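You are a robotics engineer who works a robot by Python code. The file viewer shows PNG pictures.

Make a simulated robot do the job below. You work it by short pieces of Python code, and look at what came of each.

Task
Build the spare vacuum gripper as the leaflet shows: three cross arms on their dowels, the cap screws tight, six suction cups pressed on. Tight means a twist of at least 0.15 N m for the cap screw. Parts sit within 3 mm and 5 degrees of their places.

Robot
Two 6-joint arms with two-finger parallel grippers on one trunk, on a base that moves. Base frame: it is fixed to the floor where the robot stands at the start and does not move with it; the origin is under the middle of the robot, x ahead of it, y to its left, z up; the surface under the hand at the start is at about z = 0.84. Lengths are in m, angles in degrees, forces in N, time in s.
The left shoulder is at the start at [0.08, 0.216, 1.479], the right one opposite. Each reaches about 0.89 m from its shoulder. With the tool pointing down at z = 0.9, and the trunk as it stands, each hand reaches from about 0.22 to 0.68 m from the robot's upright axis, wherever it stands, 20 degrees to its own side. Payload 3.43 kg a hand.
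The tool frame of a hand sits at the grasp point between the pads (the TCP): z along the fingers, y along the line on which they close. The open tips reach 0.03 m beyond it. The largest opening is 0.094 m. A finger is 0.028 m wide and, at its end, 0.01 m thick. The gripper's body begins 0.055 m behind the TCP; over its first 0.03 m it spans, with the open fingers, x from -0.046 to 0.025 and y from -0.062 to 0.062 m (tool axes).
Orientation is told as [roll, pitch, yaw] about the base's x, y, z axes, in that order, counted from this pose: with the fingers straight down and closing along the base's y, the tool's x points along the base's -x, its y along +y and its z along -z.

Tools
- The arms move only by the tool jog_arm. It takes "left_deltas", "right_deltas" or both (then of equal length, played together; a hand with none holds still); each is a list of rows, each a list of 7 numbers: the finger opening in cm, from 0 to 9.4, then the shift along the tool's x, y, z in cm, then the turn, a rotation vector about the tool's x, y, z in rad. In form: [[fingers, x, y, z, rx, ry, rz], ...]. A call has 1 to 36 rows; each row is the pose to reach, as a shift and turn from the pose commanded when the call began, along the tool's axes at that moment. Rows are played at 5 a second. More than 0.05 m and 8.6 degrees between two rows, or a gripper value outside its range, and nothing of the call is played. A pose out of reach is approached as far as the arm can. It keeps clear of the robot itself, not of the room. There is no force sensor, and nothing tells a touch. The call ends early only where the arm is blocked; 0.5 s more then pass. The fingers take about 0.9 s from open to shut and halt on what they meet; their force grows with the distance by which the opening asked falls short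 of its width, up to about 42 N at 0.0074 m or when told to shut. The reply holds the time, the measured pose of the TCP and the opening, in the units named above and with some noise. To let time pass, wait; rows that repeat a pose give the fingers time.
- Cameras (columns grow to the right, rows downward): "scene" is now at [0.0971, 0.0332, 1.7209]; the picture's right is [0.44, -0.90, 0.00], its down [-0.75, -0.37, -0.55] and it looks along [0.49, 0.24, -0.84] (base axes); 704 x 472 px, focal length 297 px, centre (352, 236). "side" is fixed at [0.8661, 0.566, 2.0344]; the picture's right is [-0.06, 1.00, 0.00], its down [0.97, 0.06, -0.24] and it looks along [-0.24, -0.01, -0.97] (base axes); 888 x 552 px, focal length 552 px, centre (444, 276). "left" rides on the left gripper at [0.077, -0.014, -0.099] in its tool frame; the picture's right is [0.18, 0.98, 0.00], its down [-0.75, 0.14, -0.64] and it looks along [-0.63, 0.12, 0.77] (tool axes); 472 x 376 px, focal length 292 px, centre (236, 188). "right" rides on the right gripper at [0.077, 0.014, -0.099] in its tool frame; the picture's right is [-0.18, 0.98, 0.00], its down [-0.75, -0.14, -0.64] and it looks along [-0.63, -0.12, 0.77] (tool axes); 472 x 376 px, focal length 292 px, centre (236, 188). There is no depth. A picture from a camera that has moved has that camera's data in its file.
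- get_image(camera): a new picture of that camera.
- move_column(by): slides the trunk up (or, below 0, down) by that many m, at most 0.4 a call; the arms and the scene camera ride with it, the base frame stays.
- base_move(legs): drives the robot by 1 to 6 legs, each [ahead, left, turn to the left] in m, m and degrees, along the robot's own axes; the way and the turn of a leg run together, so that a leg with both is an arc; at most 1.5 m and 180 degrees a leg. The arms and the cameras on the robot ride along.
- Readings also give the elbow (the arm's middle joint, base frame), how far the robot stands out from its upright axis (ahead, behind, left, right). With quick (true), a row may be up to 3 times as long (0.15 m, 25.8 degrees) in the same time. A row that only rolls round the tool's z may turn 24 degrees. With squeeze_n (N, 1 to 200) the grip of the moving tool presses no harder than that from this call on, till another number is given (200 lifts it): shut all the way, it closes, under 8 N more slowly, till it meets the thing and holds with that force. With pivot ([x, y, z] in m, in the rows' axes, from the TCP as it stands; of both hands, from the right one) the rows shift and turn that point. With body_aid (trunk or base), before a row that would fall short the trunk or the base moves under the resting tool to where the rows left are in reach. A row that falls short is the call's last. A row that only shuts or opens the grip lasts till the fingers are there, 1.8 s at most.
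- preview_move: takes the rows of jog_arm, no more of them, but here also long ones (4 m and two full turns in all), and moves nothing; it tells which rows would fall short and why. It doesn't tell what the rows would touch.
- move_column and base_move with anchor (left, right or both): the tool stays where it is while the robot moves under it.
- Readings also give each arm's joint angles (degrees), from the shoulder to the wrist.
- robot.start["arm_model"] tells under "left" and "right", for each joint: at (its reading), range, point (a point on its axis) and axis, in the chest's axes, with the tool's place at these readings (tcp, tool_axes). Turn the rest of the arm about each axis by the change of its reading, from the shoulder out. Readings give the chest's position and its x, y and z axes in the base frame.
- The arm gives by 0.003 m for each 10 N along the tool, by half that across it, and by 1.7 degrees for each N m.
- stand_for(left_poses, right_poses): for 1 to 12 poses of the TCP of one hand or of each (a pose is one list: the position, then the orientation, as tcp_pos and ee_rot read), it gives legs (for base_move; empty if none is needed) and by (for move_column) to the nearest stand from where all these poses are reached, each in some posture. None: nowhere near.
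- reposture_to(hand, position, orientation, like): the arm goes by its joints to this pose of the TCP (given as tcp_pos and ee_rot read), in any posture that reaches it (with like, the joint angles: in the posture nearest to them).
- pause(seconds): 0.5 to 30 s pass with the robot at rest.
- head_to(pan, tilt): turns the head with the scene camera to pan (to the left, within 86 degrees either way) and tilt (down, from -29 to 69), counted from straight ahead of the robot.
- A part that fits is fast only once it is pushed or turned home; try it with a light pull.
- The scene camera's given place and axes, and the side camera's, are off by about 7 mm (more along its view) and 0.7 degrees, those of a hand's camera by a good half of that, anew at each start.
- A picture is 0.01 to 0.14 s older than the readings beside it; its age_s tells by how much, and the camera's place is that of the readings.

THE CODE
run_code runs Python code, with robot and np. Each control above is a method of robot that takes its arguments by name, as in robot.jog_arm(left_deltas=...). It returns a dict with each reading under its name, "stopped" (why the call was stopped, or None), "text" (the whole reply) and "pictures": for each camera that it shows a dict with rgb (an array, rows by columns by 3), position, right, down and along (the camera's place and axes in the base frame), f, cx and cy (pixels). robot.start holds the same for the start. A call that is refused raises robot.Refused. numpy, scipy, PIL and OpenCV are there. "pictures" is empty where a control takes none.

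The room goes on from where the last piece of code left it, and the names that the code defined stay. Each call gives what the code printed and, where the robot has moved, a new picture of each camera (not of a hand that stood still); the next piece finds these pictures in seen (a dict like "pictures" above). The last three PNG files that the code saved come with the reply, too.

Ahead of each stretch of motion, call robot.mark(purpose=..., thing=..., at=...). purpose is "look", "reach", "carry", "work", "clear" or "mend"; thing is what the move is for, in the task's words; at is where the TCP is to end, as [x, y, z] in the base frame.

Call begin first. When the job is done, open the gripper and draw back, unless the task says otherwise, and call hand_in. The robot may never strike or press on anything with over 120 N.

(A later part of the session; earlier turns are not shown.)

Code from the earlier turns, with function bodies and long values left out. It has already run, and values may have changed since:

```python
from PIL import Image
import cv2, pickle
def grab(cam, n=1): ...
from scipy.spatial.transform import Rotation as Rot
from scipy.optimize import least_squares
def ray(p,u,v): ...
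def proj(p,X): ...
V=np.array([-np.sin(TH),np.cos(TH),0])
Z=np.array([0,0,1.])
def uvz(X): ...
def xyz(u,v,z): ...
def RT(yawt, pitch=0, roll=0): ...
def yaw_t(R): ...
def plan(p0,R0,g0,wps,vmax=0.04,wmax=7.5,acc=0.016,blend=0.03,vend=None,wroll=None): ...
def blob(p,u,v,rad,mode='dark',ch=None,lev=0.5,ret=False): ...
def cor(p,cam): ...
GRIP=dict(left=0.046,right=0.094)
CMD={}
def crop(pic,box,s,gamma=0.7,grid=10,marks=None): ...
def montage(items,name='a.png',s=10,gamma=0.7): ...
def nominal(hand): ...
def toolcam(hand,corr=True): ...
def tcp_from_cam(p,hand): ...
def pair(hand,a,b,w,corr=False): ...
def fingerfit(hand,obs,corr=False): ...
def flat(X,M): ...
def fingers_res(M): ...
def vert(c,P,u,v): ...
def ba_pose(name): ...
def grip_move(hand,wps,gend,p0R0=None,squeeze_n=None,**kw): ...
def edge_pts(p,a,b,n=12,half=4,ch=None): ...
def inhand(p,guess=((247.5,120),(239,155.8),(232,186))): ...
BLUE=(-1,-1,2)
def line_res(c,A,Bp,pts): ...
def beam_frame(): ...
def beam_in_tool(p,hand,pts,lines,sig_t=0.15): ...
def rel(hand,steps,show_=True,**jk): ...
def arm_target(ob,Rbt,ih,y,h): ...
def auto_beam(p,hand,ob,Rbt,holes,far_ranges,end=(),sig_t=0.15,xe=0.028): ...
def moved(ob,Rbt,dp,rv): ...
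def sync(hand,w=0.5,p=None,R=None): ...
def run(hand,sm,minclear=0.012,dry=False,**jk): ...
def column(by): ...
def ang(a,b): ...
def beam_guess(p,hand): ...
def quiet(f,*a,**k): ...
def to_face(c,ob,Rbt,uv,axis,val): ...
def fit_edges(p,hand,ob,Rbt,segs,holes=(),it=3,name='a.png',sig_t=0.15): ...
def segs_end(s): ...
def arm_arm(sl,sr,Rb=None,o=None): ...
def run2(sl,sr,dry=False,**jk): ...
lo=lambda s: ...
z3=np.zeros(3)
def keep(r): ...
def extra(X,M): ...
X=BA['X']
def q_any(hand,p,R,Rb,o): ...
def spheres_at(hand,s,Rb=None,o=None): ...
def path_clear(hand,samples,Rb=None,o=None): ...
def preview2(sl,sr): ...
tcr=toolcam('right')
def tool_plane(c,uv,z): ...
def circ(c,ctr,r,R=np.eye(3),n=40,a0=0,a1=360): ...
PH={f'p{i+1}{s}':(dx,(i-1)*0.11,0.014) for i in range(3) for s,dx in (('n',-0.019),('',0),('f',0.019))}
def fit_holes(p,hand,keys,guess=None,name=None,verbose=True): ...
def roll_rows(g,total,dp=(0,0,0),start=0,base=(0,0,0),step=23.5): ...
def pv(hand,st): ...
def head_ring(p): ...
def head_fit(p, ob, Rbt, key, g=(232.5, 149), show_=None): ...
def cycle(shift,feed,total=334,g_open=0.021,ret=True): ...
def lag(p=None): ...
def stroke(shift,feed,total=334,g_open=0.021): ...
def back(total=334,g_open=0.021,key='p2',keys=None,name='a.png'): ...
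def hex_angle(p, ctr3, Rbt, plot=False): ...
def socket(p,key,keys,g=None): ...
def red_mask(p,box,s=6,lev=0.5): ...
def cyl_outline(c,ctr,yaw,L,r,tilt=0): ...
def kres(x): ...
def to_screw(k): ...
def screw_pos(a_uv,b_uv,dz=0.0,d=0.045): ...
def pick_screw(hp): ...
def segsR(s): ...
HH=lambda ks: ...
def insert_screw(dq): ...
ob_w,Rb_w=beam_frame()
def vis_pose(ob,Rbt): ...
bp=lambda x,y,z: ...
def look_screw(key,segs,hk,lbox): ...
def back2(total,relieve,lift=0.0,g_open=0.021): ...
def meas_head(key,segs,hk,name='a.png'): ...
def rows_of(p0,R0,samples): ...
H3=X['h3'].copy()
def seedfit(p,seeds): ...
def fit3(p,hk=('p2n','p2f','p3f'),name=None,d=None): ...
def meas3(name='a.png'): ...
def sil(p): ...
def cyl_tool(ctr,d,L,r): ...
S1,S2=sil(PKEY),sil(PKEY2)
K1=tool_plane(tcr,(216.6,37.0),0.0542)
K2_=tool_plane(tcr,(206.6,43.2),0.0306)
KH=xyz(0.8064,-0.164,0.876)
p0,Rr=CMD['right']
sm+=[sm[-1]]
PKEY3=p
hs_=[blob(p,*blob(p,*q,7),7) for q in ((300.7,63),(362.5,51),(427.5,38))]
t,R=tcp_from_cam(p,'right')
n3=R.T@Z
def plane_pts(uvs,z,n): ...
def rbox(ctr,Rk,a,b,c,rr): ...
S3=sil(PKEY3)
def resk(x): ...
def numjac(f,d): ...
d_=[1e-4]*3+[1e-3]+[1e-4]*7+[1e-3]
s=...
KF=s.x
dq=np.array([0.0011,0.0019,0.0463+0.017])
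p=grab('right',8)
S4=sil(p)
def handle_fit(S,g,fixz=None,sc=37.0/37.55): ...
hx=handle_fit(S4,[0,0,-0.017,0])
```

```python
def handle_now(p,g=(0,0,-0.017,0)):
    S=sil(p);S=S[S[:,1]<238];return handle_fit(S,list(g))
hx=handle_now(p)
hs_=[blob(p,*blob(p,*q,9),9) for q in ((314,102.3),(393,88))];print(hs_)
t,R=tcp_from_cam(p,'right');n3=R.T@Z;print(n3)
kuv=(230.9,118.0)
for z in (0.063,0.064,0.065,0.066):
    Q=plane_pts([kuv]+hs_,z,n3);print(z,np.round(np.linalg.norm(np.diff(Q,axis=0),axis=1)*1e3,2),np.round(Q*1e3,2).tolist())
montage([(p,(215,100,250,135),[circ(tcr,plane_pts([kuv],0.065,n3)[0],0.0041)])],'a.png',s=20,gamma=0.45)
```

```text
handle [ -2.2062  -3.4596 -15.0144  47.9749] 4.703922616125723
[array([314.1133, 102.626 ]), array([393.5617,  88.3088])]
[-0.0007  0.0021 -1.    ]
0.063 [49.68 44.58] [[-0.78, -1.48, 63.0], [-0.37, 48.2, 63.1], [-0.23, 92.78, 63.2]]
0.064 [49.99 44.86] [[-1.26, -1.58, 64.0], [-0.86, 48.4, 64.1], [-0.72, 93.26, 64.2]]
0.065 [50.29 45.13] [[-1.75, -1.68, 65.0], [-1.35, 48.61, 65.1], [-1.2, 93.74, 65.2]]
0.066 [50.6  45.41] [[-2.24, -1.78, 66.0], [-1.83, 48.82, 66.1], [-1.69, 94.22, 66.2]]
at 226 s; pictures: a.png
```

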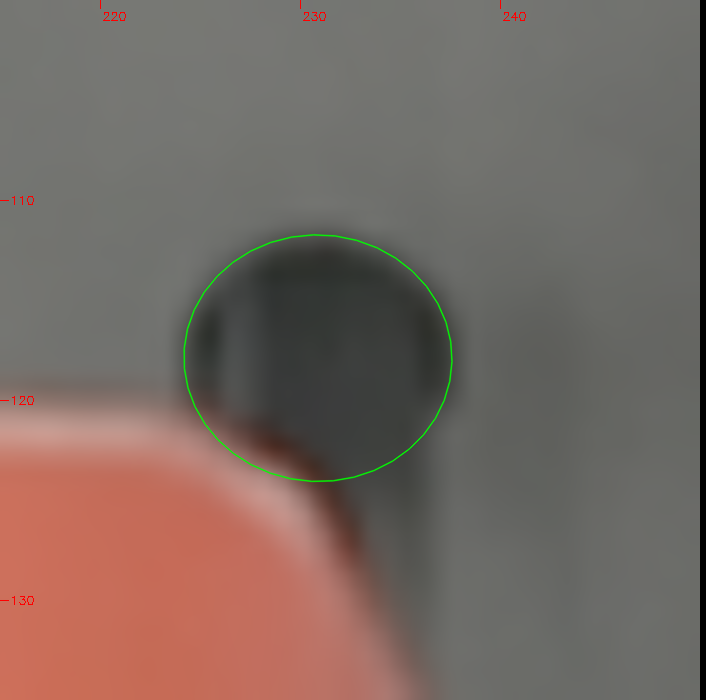

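```python
dq=np.array([-0.0010,-0.0011,0])
rel('right',[(0.024,dq,z3),(0.024,dq,z3),(0,dq,z3)])
p=grab('right',10);PKEY5=p;sync('right',0.3,*tcp_from_cam(p,'right'))
hs_=[blob(p,*blob(p,*q,9),9) for q in ((316,102.3),(395,88))];print(hs_)
Q=plane_pts(hs_,0.0645,n3);print(np.linalg.norm(Q[1]-Q[0]),Q[0]-(Q[1]-Q[0])*50.1/45)
Image.fromarray(crop(p,(100,0,372,280),4,0.7,20,[circ(tcr,Q[0]-(Q[1]-Q[0])*50.1/45,0.0041)])).save('a.png')
```

```text
t 227.2 right uvz [ 0.8053 -0.1633  0.9409] rot [-0.1, -0.1, 17.6] yaw_t 0.2 open 0.0196 q [26.1, 38.9, 0.0, 39.3, -0.1, -78.0, -18.8] chest 1.5065
meas-cmd mm [-1.   0.3 -0.6] deg [-0.11 -0.25 -0.05]
[array([316.0315, 100.5311]), array([395.8658,  86.1558])]
0.044965325933732786 [-0.0001 -0.0004  0.0645]
at 227 s; pictures: scene, right, side, a.png
```

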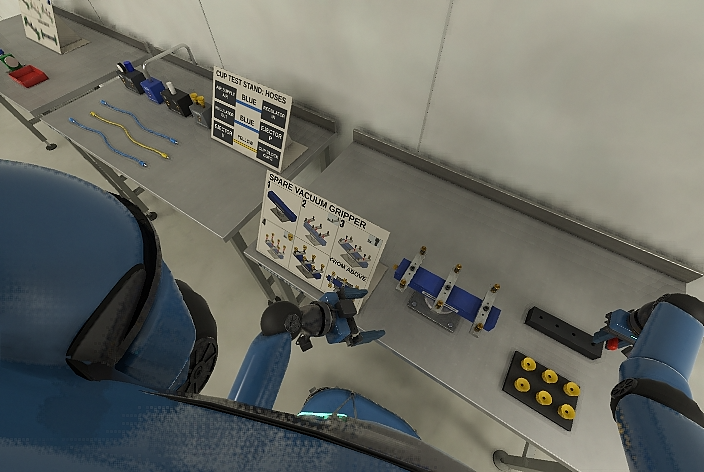

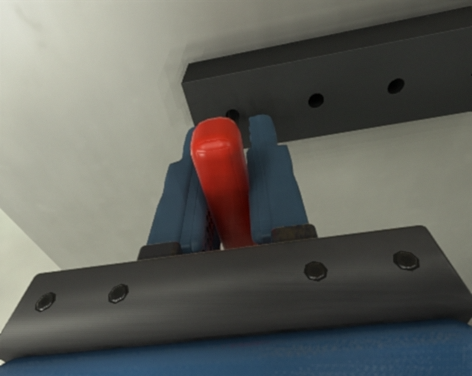

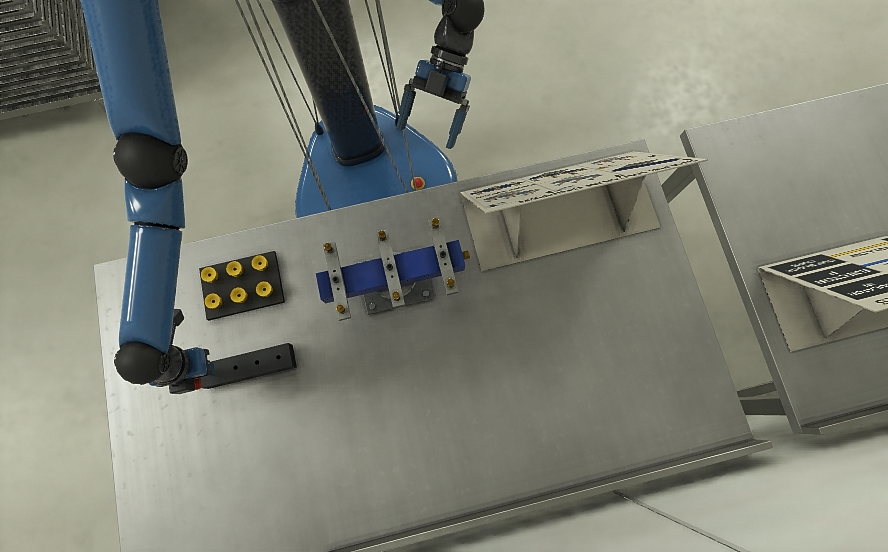

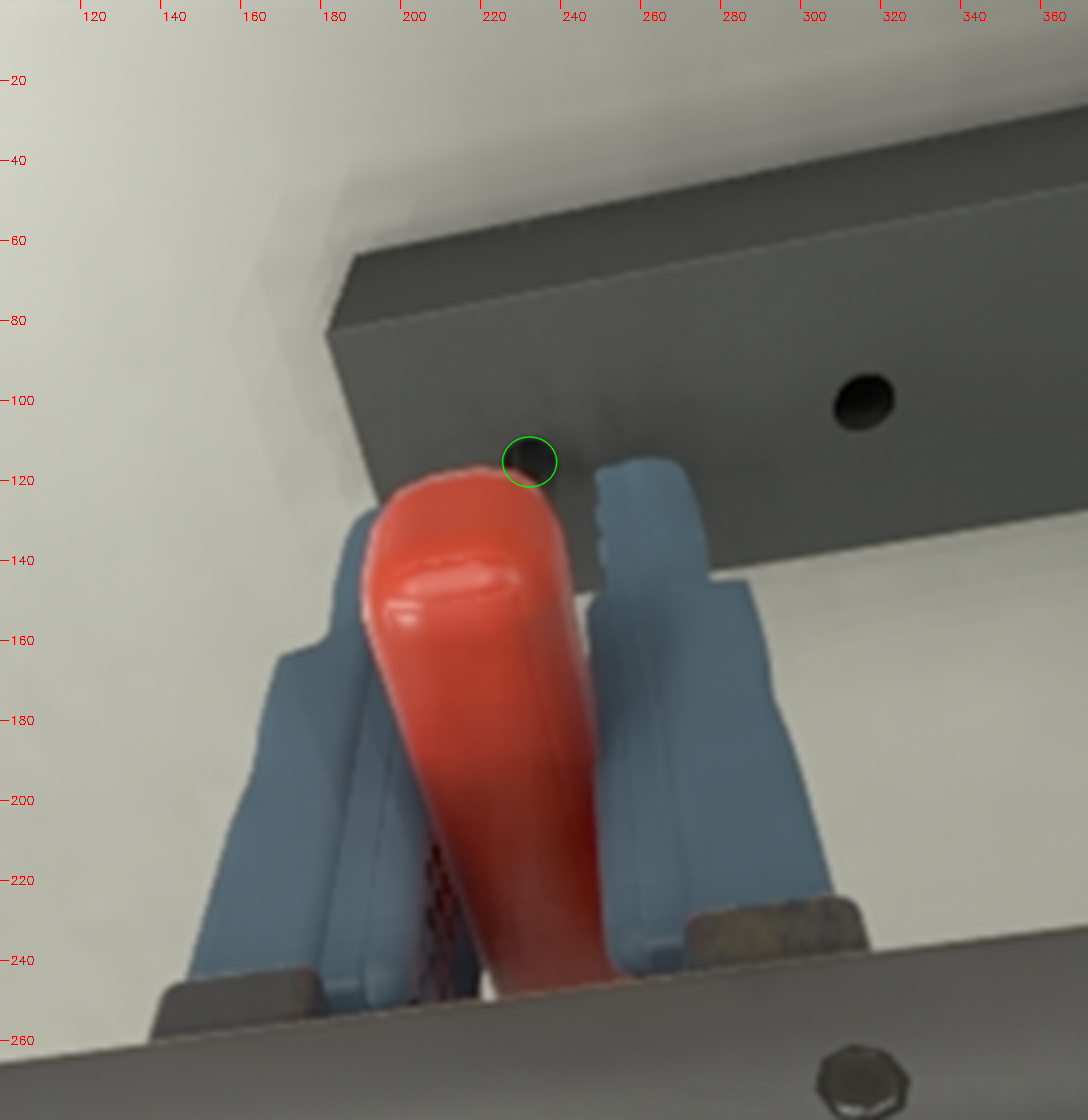

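```python
r=robot.get_image(camera='right');print({k:v for k,v in r.items() if 'open' in k or k=='clock'})
sc=grab('scene',8);sd=grab('side',8)
montage([(sc,(580,300,660,380)),(sd,(150,335,230,415))],'a.png',s=9)
montage([(PKEY5,(170,100,300,260))],'b.png',s=7,gamma=0.5)
```

```text
{}
at 227 s; pictures: a.png, b.png
```

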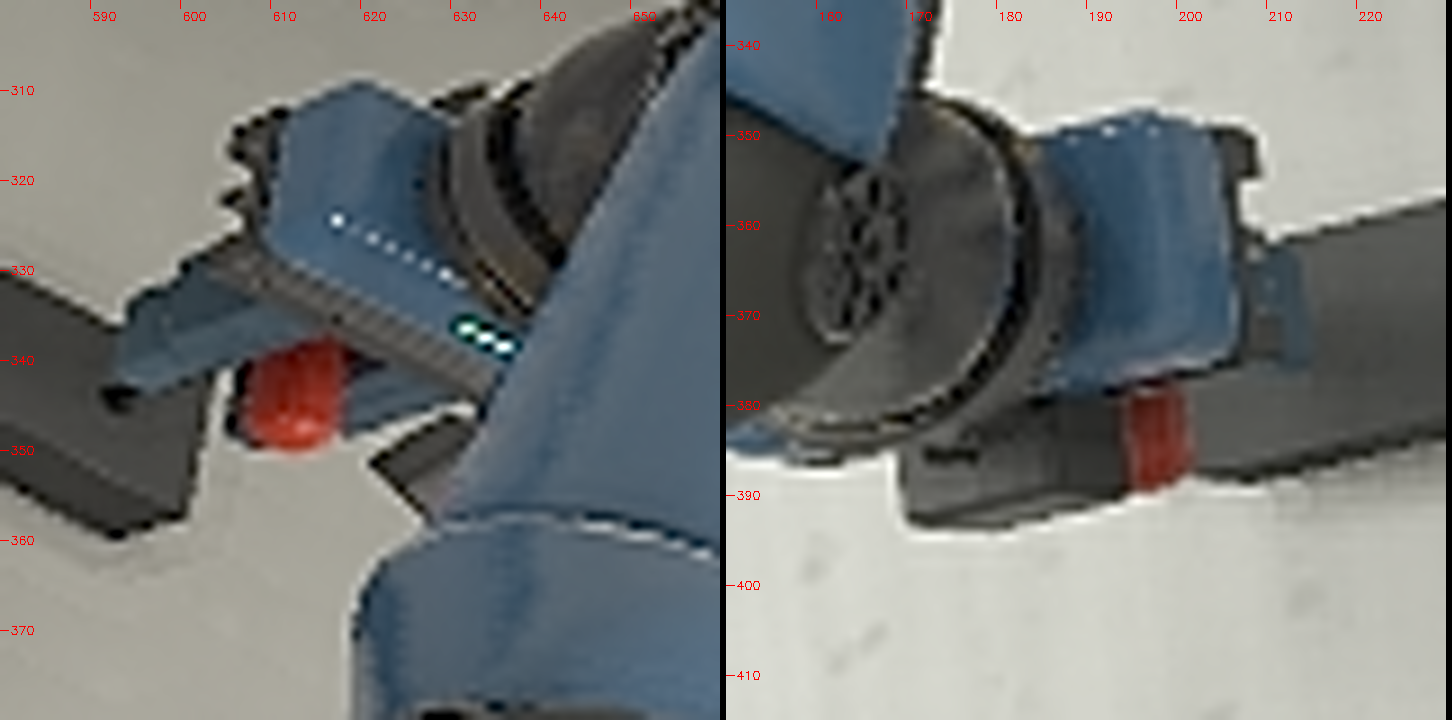

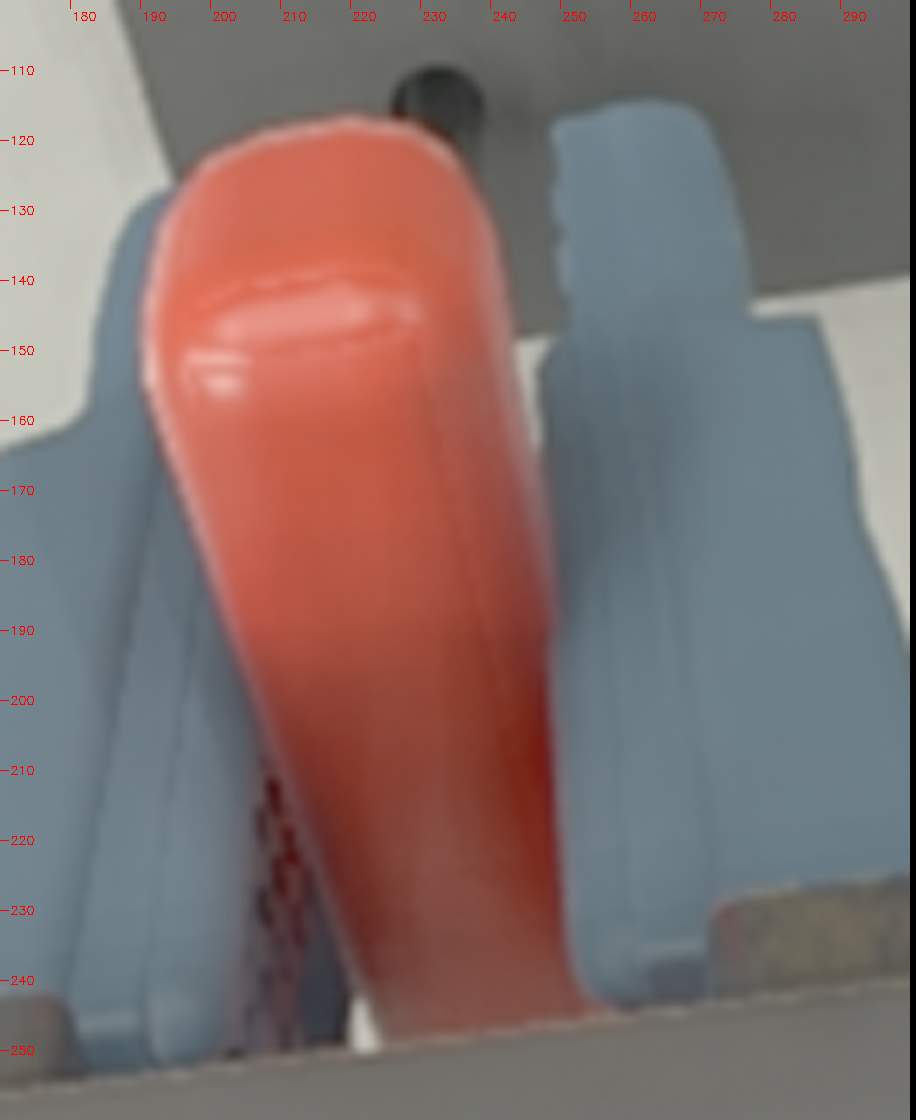

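```python
p=grab('right',10);print(np.abs(p['rgb']-PKEY5['rgb']).mean(),np.abs(p['rgb']-PKEY5['rgb']).max())
mk=[]
ctr=np.array([0,-0.0003,-0.0175])
h=rbox(ctr,np.eye(3),0.037,0.0075,0.010,0.0055)[:,0]
def line3(A,B,n=14): return [proj(tcr,np.array(A)+(np.array(B)-np.array(A))*f) for f in np.linspace(0,1,n)]
im=crop(p,(170,100,300,260),7,0.5,10,line3((0.014,0.0098,0.03),(0.014,0.0098,-0.04))+line3((0.014,-0.0098,0.03),(0.014,-0.0098,-0.04)))
im=np.ascontiguousarray(im);cv2.polylines(im,[((h-[170,100])*7).astype(np.int32)],True,(0,255,0),1)
Image.fromarray(im).save('a.png')
```

```text
3.598806384481308 8.900000000000006
at 227 s; pictures: a.png
```

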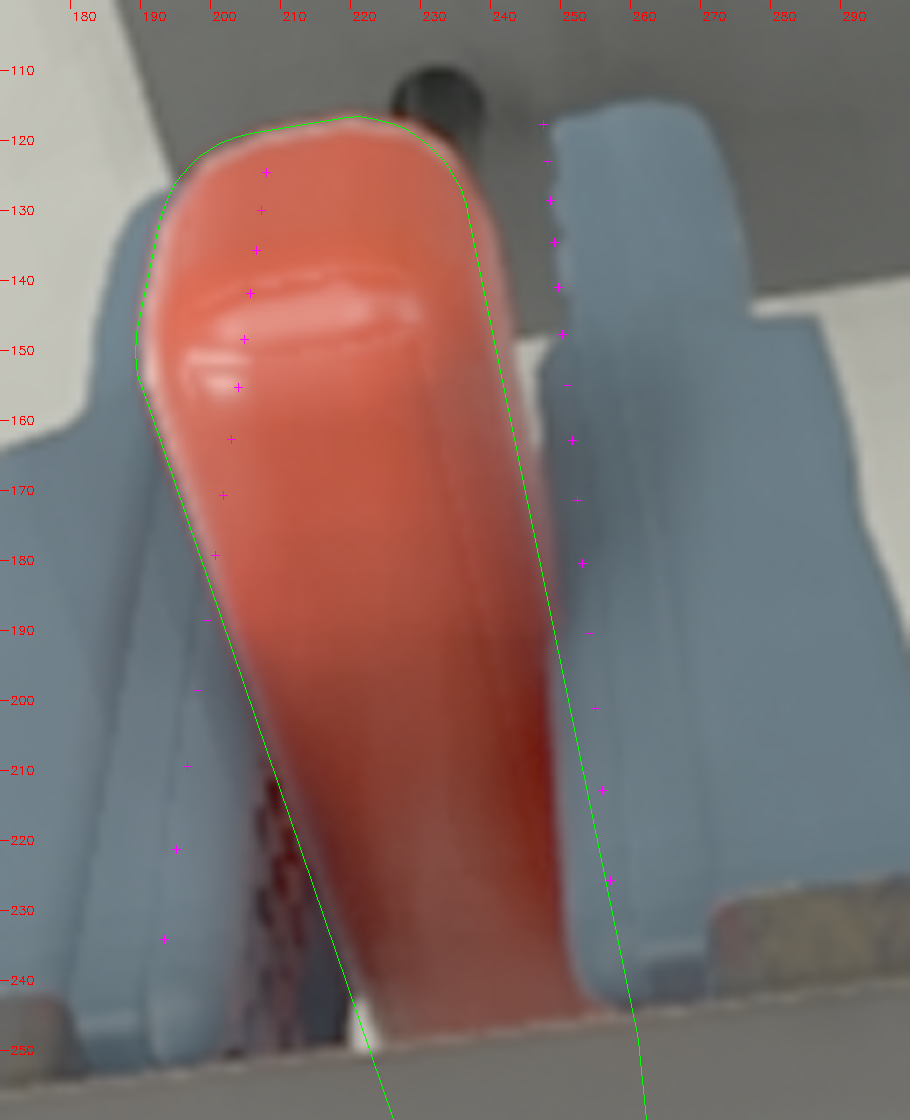

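```python
KEYHOME=(CMD['right'][0].copy(),CMD['right'][1].copy());print(uvz(KEYHOME[0]))
p0,Rr=CMD['right']
sm=plan(p0,Rr,0,[(np.r_[p0[:2],0.995],Rr,0),(np.r_[p0[:2],1.03]+0.01*V,RT(2),0),(xyz(0.805,0.0,1.075),RT(35),0),(xyz(0.80,0.26,1.09),RT(85),0),(xyz(0.74,0.312,1.09),RT(100),0),(np.r_[H3[:2],1.085],RT(108),0),(np.r_[H3[:2],1.073],RT(108),0)],blend=0.016,vmax=0.042,wmax=8.2,acc=0.011,vend=0.003)
sm+=[sm[-1]]
print([(np.round(uvz(a[0]),3).tolist(),round(yaw_t(a[1]))) for a in sm]);run('right',sm,dry=True)
robot.mark(purpose='carry',thing='hex key to third cap screw',at=list(np.r_[H3[:2],1.05]))
run('right',sm)
p=grab('right',10);lv=grab('left',10)
ob,Rbt=beam_guess(p,'right')
Image.fromarray(crop(p,(0,0,472,280),3,0.8,20,[proj(tcr,ob+Rbt@np.array(PH[k])) for k in PH])).save('a.png')
montage([(lv,(280,65,370,200))],'b.png',s=8,gamma=0.7)
```

```text
[ 0.806  -0.1631  0.9405]
[([0.806, -0.163, 0.948], 0), ([0.806, -0.163, 0.966], 0), ([0.806, -0.162, 0.995], 0), ([0.806, -0.148, 1.029], 3), ([0.806, -0.113, 1.042], 11), ([0.805, -0.076, 1.053], 19), ([0.805, -0.038, 1.064], 27), ([0.805, -0.001, 1.074], 35), ([0.804, 0.039, 1.077], 43), ([0.803, 0.08, 1.08], 50), ([0.803, 0.121, 1.082], 58), ([0.802, 0.162, 1.084], 66), ([0.801, 0.203, 1.087], 74), ([0.8, 0.244, 1.089], 82), ([0.781, 0.276, 1.09], 90), ([0.751, 0.303, 1.09], 97), ([0.726, 0.325, 1.089], 102), ([0.707, 0.342, 1.087], 106), ([0.696, 0.352, 1.082], 107), ([0.693, 0.355, 1.076], 108), ([0.693, 0.355, 1.073], 108), ([0.693, 0.355, 1.073], 108)]
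{'n': 22, 'clear': 0.05, 'row': 20, 'sph': 34, 'elbow': (42, 78), 'q6min': -109.0, 'q7': (-69, -19)}
every row is in reach
{'n': 22, 'clear': 0.05, 'row': 20, 'sph': 34, 'elbow': (42, 78), 'q6min': -109.0, 'q7': (-69, -19)}
t 231.7 right uvz [0.6932 0.3539 1.0732] rot [0.1, -0.1, 125.3] yaw_t 107.9 open 0.0196 q [-31.5, 31.9, 0.0, 75.4, 0.1, -107.4, -69.0] chest 1.5065
at 232 s; pictures: scene, right, side, a.png, b.png
```

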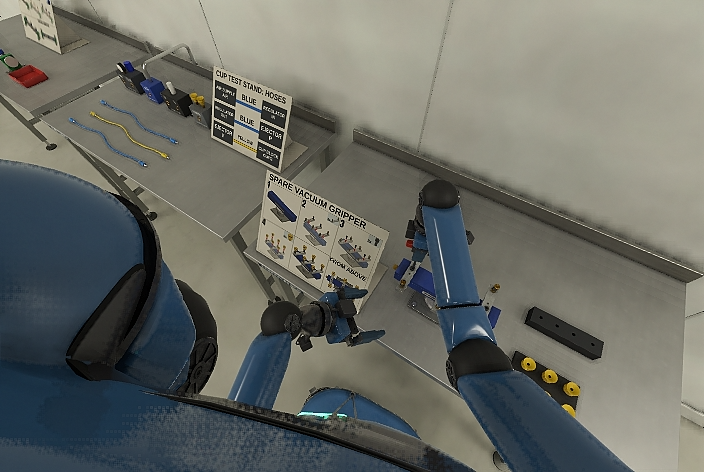

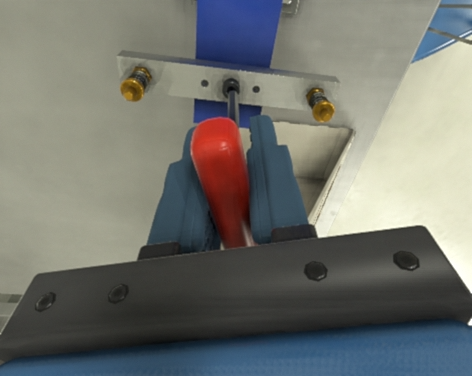

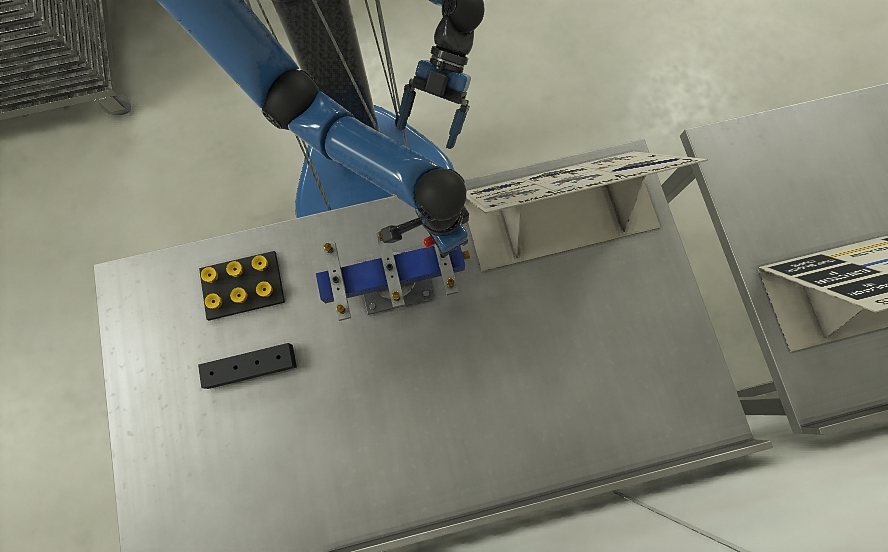

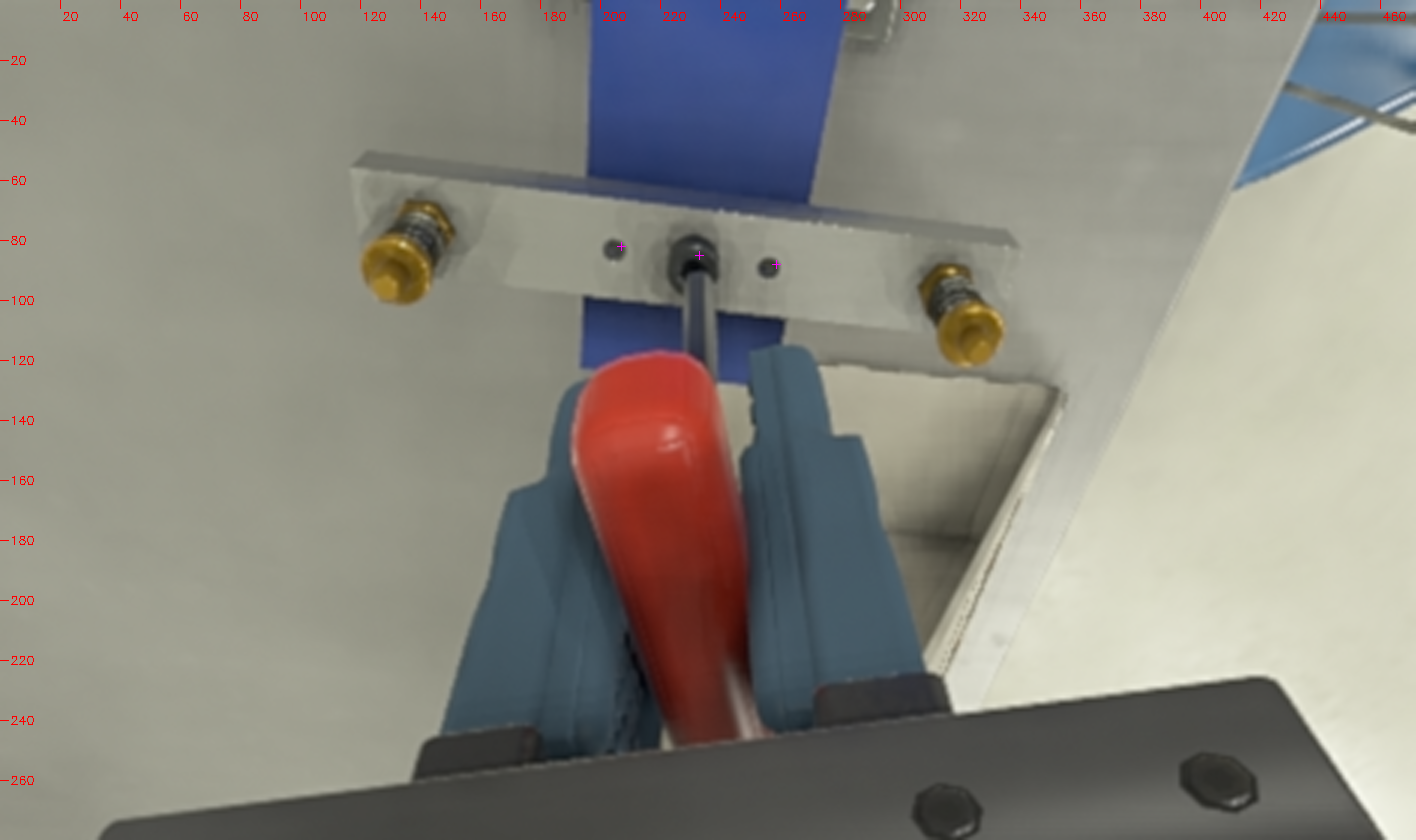

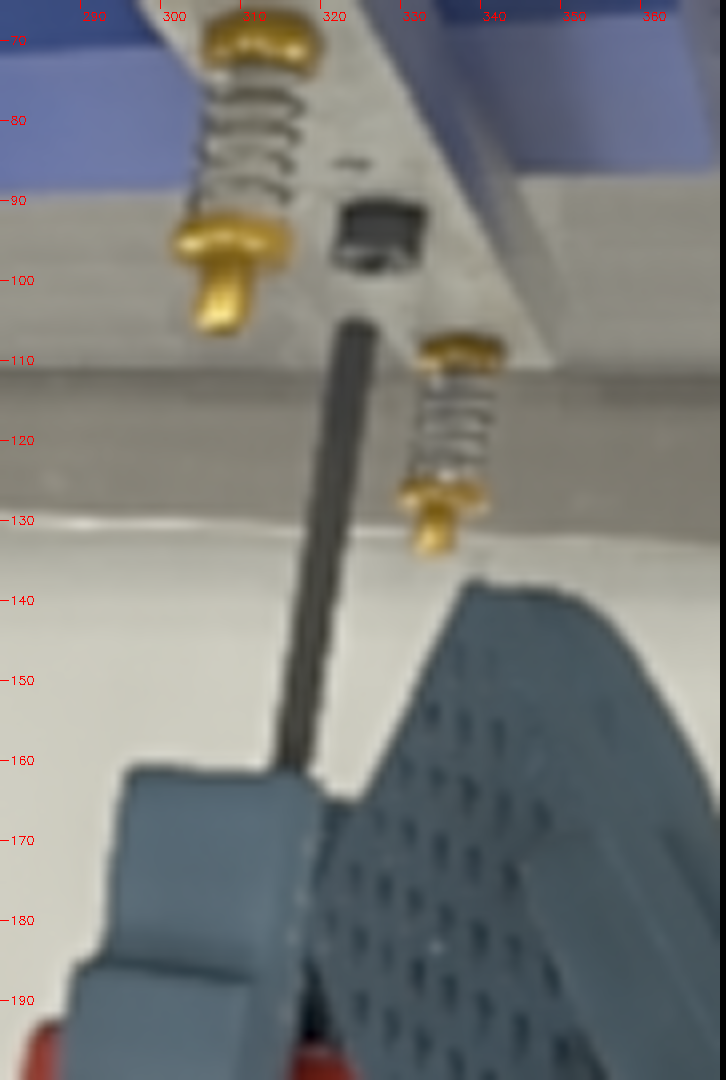

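```python
def key_fit(p,i,seeds=None,name=None,extra=()):
    # beam pose in the right tool frame from the two dowel holes and the beam's long edges
    y=PH['p%d'%i][1];g=beam_guess(p,'right')
    ks=['p%dn'%i,'p%df'%i];pts=[]
    for k in ks:
        q=proj(tcr,g[0]+g[1]@PH[k]) if seeds is None else seeds[k]
        r_=0.0028*291.7/np.linalg.norm(g[0]+g[1]@PH[k]-tcr['position'])*1.25
        b=blob(p,*q,r_*1.3);b=blob(p,*b,r_);b=blob(p,*b,r_);pts.append((np.array(PH[k]),b,0.25))
    g=quiet(beam_in_tool,p,'right',pts,[])
    return fit_edges(p,'right',*g,list(extra),[(PH[k],0.0028,0.2) for k in ks],it=3,name=name)
E3=[((-0.028,0.09,0),(-0.028,0.055,0),BLUE,0.15),((0.028,0.088,0),(0.028,0.055,0),BLUE,0.15),((0.028,0.147,0),(0.028,0.133,0),BLUE,0.25),((0.026,0.15,0),(0.02,0.15,0),BLUE,0.3)]
ob,Rbt=key_fit(p,3,name='c.png',extra=E3);Sk=ob+Rbt@(np.array(PH['p3'])+[0,0,0.0083]);print('socket in tool',Sk*1e3,Rbt[:,2])
montage([(p,(215,72,250,125),[circ(tcr,Sk,0.0062),circ(tcr,Sk,0.0034),circ(tcr,np.array([0,0,0.095]),0.0032)]),(lv,(313,85,340,125))],'a.png',s=20,gamma=0.5)
```

```text
shift vs readings mm [-1.08 -1.75  1.34] deg [-0.16  0.19 -0.  ]
  res [[0.34, -0.05], [0.47, -0.05], [-0.08, 0.12, -0.01], [0.33, -0.01, -0.56], [0.11, 0.36, 0.56], [0.47, -0.26, -1.49]]
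socket in tool [ -0.8182  -1.5455 105.4926] [-0.0029 -0.0025 -1.    ]
at 232 s; pictures: c.png, a.png
```

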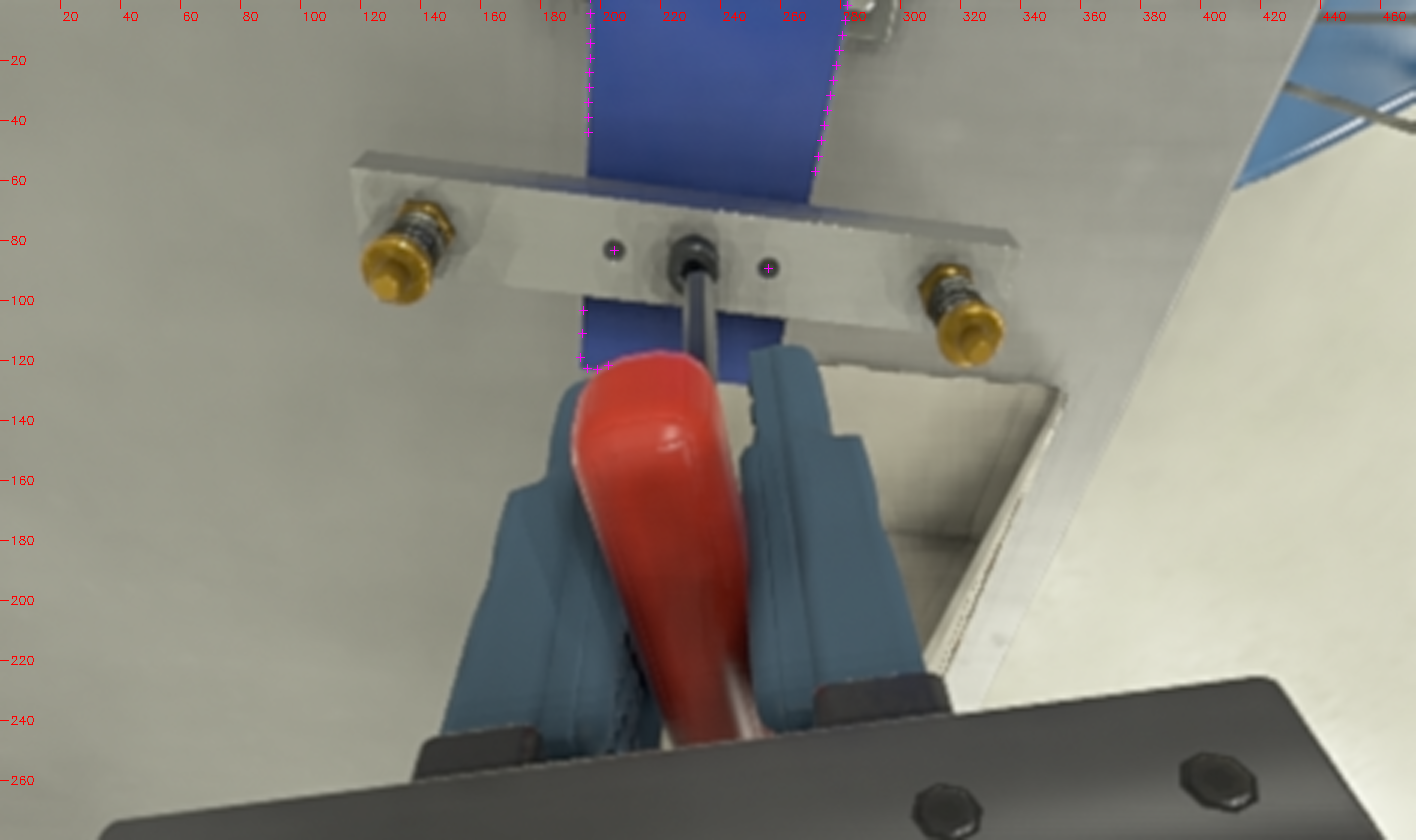

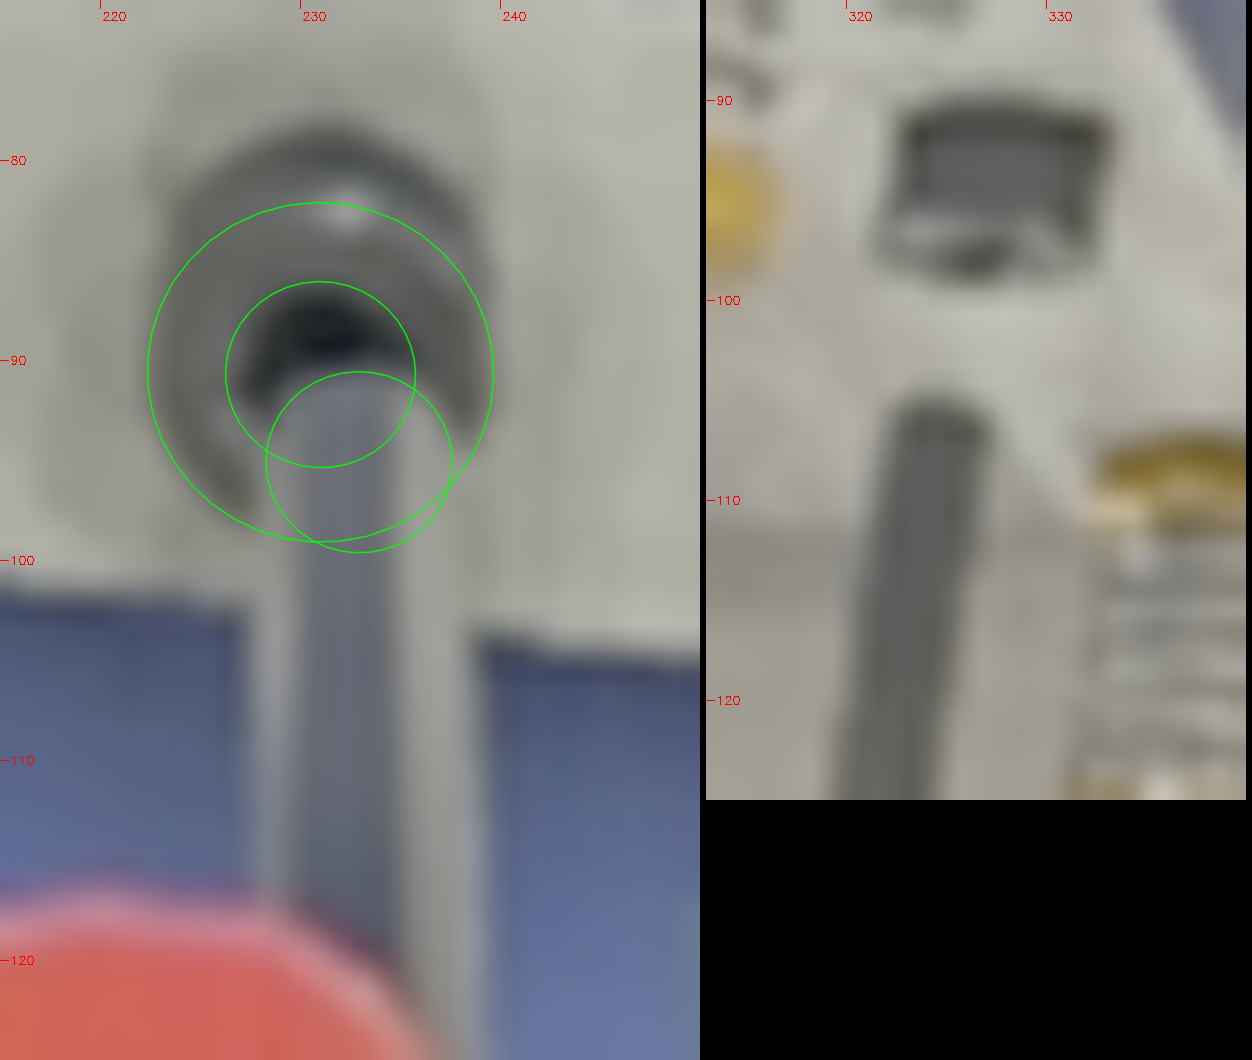

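```python
cl=cor(lv,'left')
def lproj(m): return proj(cl,ob_w+np.asarray(m)@Rb_w.T)
for k in ('p3n','p3','p3f','p2','p1'): print(k,lproj(PH[k]))
a=np.linspace(0,2*np.pi,40);ring=np.c_[np.cos(a),np.sin(a),0*a]
def lhead(k,h=0.0083,off=(0,0)): return [lproj(np.array(PH[k])+ring*0.0062+[0,0,z])+off for z in (0,h)]
# side edges of the shaft and of the head, to sub-pixel
g=lv['rgb'].mean(2)
def span(g,row,c0,c1):
    v=g[row,c0:c1];bg=np.linspace(v[:2].mean(),v[-2:].mean(),len(v));w=np.clip((bg-v)/(bg-v.min()),0,1);return (w*(np.arange(c0,c1)+0.5)).sum()/w.sum(),w.sum()
for r_ in (91,92,93,94): print('head',r_+0.5,span(g,r_,319,337))
for r_ in (107,108,109,112,118,124,135,145,155): 
    c=324.5-(r_-106)*0.145;print('shaft',r_+0.5,span(g,r_,int(c-5),int(c+6)))
print(lproj(np.array(PH['p3'])+[0,0,0.004]),lproj(np.array(PH['p3'])+[0,0,0.0083]))
for z in (0.095,0.08,0.06,0.04):
    m=Rbt.T@(np.array([0,0,z])-ob);print(z,lproj(m))
print([round(g[r_,324],0) for r_ in range(98,110)],[round(g[r_,327],0) for r_ in range(86,102)])
```

```text
p3n [324.4982  86.4173]
p3 [328.2818  92.2354]
p3f [331.7098  97.5067]
p2 [244.6378  94.2445]
p1 [181.4877  95.7613]
head 91.5 (np.float64(328.0534441723898), np.float64(10.969970600602972))
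head 92.5 (np.float64(328.02130206680926), np.float64(10.86572157604193))
head 93.5 (np.float64(327.8723112637524), np.float64(10.836520463526986))
head 94.5 (np.float64(327.5839418531023), np.float64(10.745470729447321))
shaft 107.5 (np.float64(324.63055020559847), np.float64(5.643448864437277))
shaft 108.5 (np.float64(324.43851624290704), np.float64(5.502074227086134))
shaft 109.5 (np.float64(324.258403034784), np.float64(5.409235178328366))
shaft 112.5 (np.float64(323.760332098878), np.float64(5.227663580041722))
shaft 118.5 (np.float64(322.83153419508704), np.float64(5.3421362338612735))
shaft 124.5 (np.float64(321.96916334340176), np.float64(5.128966229150055))
shaft 135.5 (np.float64(320.1247899760295), np.float64(5.243011839209586))
shaft 145.5 (np.float64(318.79640643623276), np.float64(5.189018301873439))
shaft 155.5 (np.float64(317.1350196020553), np.float64(5.235893930739815))
[327.752   95.7102] [327.1828  99.4432]
0.095 [324.4243 108.2236]
0.08 [322.3933 121.2169]
0.06 [319.6926 138.494 ]
0.04 [317.0004 155.7173]
[np.float64(54.0), np.float64(96.0), np.float64(127.0), np.float64(125.0), np.float64(118.0), np.float64(113.0), np.float64(83.0), np.float64(40.0), np.float64(30.0), np.float64(34.0), np.float64(35.0), np.float64(34.0)] [np.float64(136.0), np.float64(130.0), np.float64(114.0), np.float64(77.0), np.float64(33.0), np.float64(24.0), np.float64(33.0), np.float64(36.0), np.float64(36.0), np.float64(39.0), np.float64(49.0), np.float64(31.0), np.float64(42.0), np.float64(93.0), np.float64(136.0), np.float64(137.0)]
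at 232 s; pictures: none, as the robot has not moved
```

```python
TIP=np.array([-0.0003,0,0.0965]);LOFF=np.array([0,-1.3])
print([(j['range']) for j in robot.start['arm_model']['right']['joints']] if 'joints' in robot.start['arm_model']['right'] else robot.start['arm_model']['right'])
def key_look(i,E,lbox,h=0.0083,name=None):
    p=grab('right',10);lv=grab('left',10)
    ob,Rbt=key_fit(p,i,name=name,extra=E);Sk=ob+Rbt@(np.array(PH['p%d'%i])+[0,0,h]);print('socket - tip (tool, mm)',np.round((Sk-TIP)*1e3,2),'up',Rbt[:,2],'lag',lag(p))
    montage([(p,(215,77,250,125),[circ(tcr,Sk,0.0062),circ(tcr,Sk,0.0034)]),(lv,lbox)],'a.png',s=20,gamma=0.5)
    return p,lv,ob,Rbt,Sk
E3=E3[:3]
s=np.array([-0.0004,-0.0010,0])
rel('right',[(0,s*0.7+[0,0,0.002],z3),(0,s+[0,0,0.005],z3),(0,s+[0,0,0.0068],z3),(0,s+[0,0,0.0068],z3)])
p,lv,ob,Rbt,Sk=key_look(3,E3,(313,85,340,125))
g=lv['rgb'].mean(2)
for r_ in (103,105,108,112): 
    c=324.5-(r_-106)*0.145;print('shaft',r_+0.5,span(g,r_,int(c-5),int(c+6)),'axis of screw',327.75-(r_+0.5+1.3-95.71)*0.153)
```

```text
{'at': [-18.78, 45.89, 0.0, 69.36, -0.01, -115.16, 18.76], 'range': [[-107.0, 107.0], [-66.0, 124.0], [0.0, 0.0], [2.0, 147.0], [-164.0, 164.0], [-115.0, 115.0], [-172.0, 172.0]], 'point': [[0.0797, -0.2157, 0.1021], [0.0797, -0.2157, 0.0002], [0.1537, -0.1906, -0.0755], [0.3505, -0.1236, -0.2255], [0.4525, -0.089, -0.2156], [0.6374, -0.0261, -0.1234], [0.6375, -0.0261, -0.1934]], 'axis': [[0.0002, 0.0, -1.0], [0.3219, -0.9468, 0.0], [0.0, 0.0, 0.0], [0.3219, -0.9468, 0.0], [0.8563, 0.2911, 0.4267], [0.3219, -0.9468, 0.0002], [0.0016, 0.0004, -1.0]], 'slides': [False, False, False, False, False, False, False], 'tcp': [0.6377, -0.026, -0.3284], 'tool_axes': [[-1.0, -0.0002, -0.0016], [-0.0002, 1.0, 0.0004], [0.0016, 0.0004, -1.0]]}
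t 232.6 right uvz [0.6941 0.356  1.0639] rot [0.1, -0.1, 125.3] yaw_t 107.9 open 0.0196 q [-31.6, 32.0, 0.0, 73.9, 0.1, -106.0, -68.8] chest 1.5065
shift vs readings mm [ 1.39 -1.79  0.97] deg [-0.05  0.15  0.02]
  res [[0.2, -0.03], [0.42, 0.09], [-0.17, 0.06, -0.25], [0.25, 0.02, -0.39], [0.26, 0.3, 0.37]]
socket - tip (tool, mm) [ 1.14 -0.11  1.87] up [-0.0019 -0.0021 -1.    ] lag [-0.1  -0.15]
shaft 103.5 (np.float64(326.77087612443415), np.float64(4.237818957677812)) axis of screw 326.35923
shaft 105.5 (np.float64(326.50640111262584), np.float64(4.35230308642861)) axis of screw 326.05323
shaft 108.5 (np.float64(325.9664904682465), np.float64(4.8667803424848834)) axis of screw 325.59423
shaft 112.5 (np.float64(325.4597031686284), np.float64(4.323797760071331)) axis of screw 324.98223
at 233 s; pictures: scene, right, side, a.png
```

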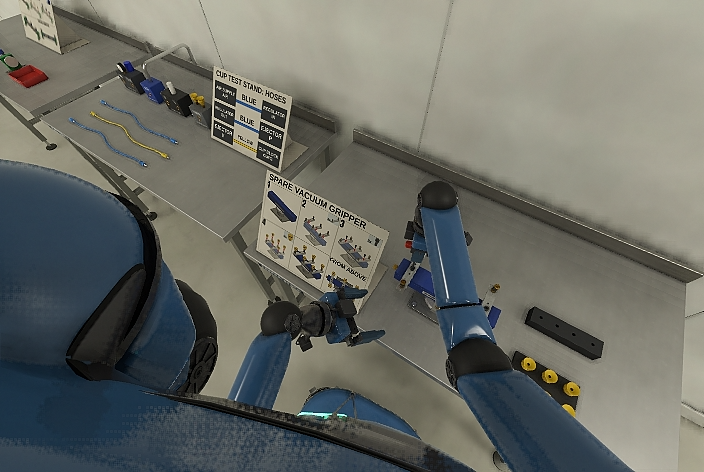

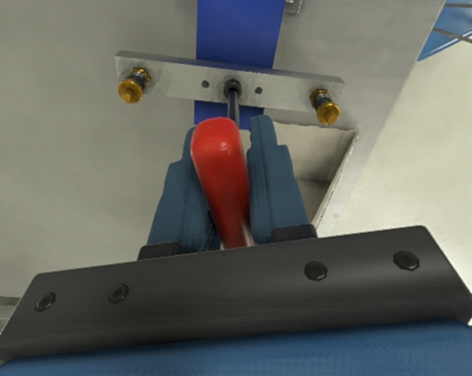

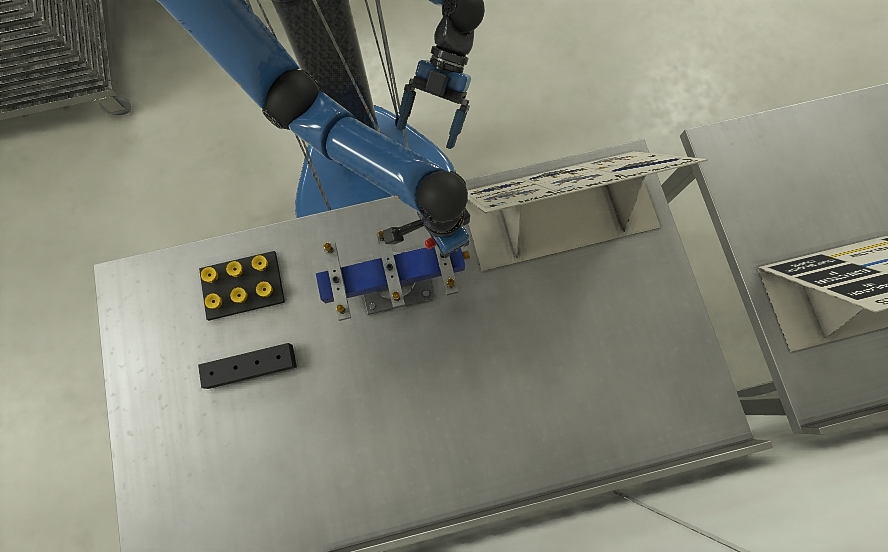

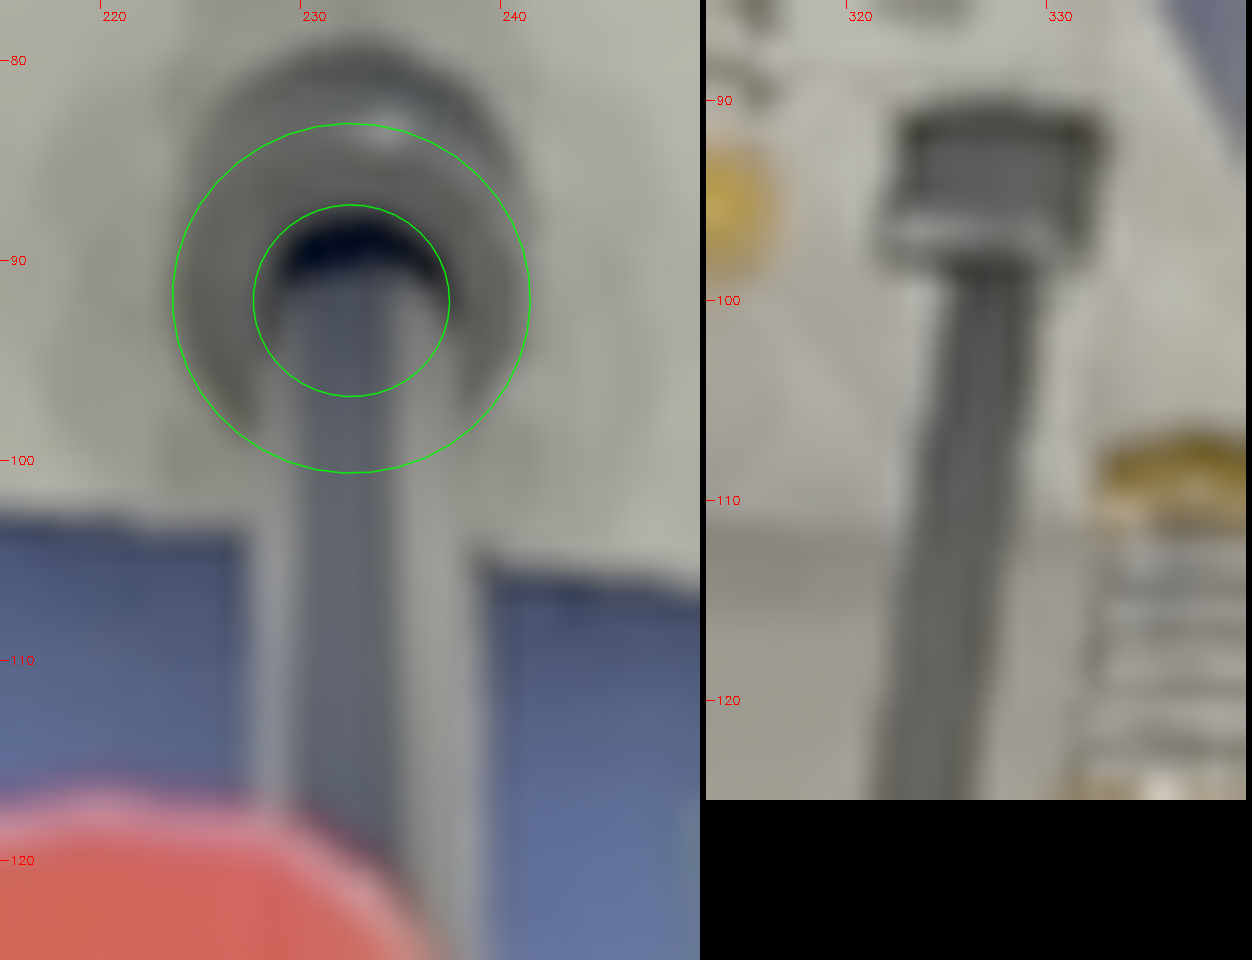

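```python
def shaft_off(lv,i):
    g=lv['rgb'].mean(2);m=np.array(PH['p%d'%i]);out=[]
    for z in (0.014,0.018,0.022):
        q=lproj(m+[0,0,z])+LOFF;r_=int(q[1]);q2=lproj(m+[0,0,z+0.001])+LOFF;c=q[0]+(r_+0.5-q[1])*(q2[0]-q[0])/(q2[1]-q[1])
        out.append(span(g,r_,int(c-5),int(c+6))[0]-c)
    print('shaft off screw axis in left view, px',np.round(out,2))
s=np.array([0.0005,0,0])
rel('right',[(0,s+[0,0,0.0006],z3),(0,s+[0,0,0.0016],z3),(0,s+[0,0,0.003],z3),(0,s+[0,0,0.0042],z3),(0,s+[0,0,0.0042],z3)])
p,lv,ob,Rbt,Sk=key_look(3,E3,(313,85,340,125));shaft_off(lv,3)
```

```text
t 233.8 right uvz [0.6935 0.3532 1.0613] rot [0.0, -0.2, 125.3] yaw_t 107.9 open 0.0196 q [-31.4, 31.7, 0.0, 73.9, 0.2, -105.5, -69.0] chest 1.5065
shift vs readings mm [-0.88 -0.85  0.6 ] deg [-0.05  0.12  0.03]
  res [[0.3, 0.06], [0.26, 0.0], [-0.11, 0.08, 0.06], [0.18, 0.0, -0.36], [0.09, 0.25, 0.37]]
socket - tip (tool, mm) [-0.22 -0.08 -1.24] up [-0.0042 -0.0011 -1.    ] lag [-0.1 -0.1]
shaft off screw axis in left view, px [-0.44 -0.68 -0.35]
at 234 s; pictures: scene, right, side, a.png
```

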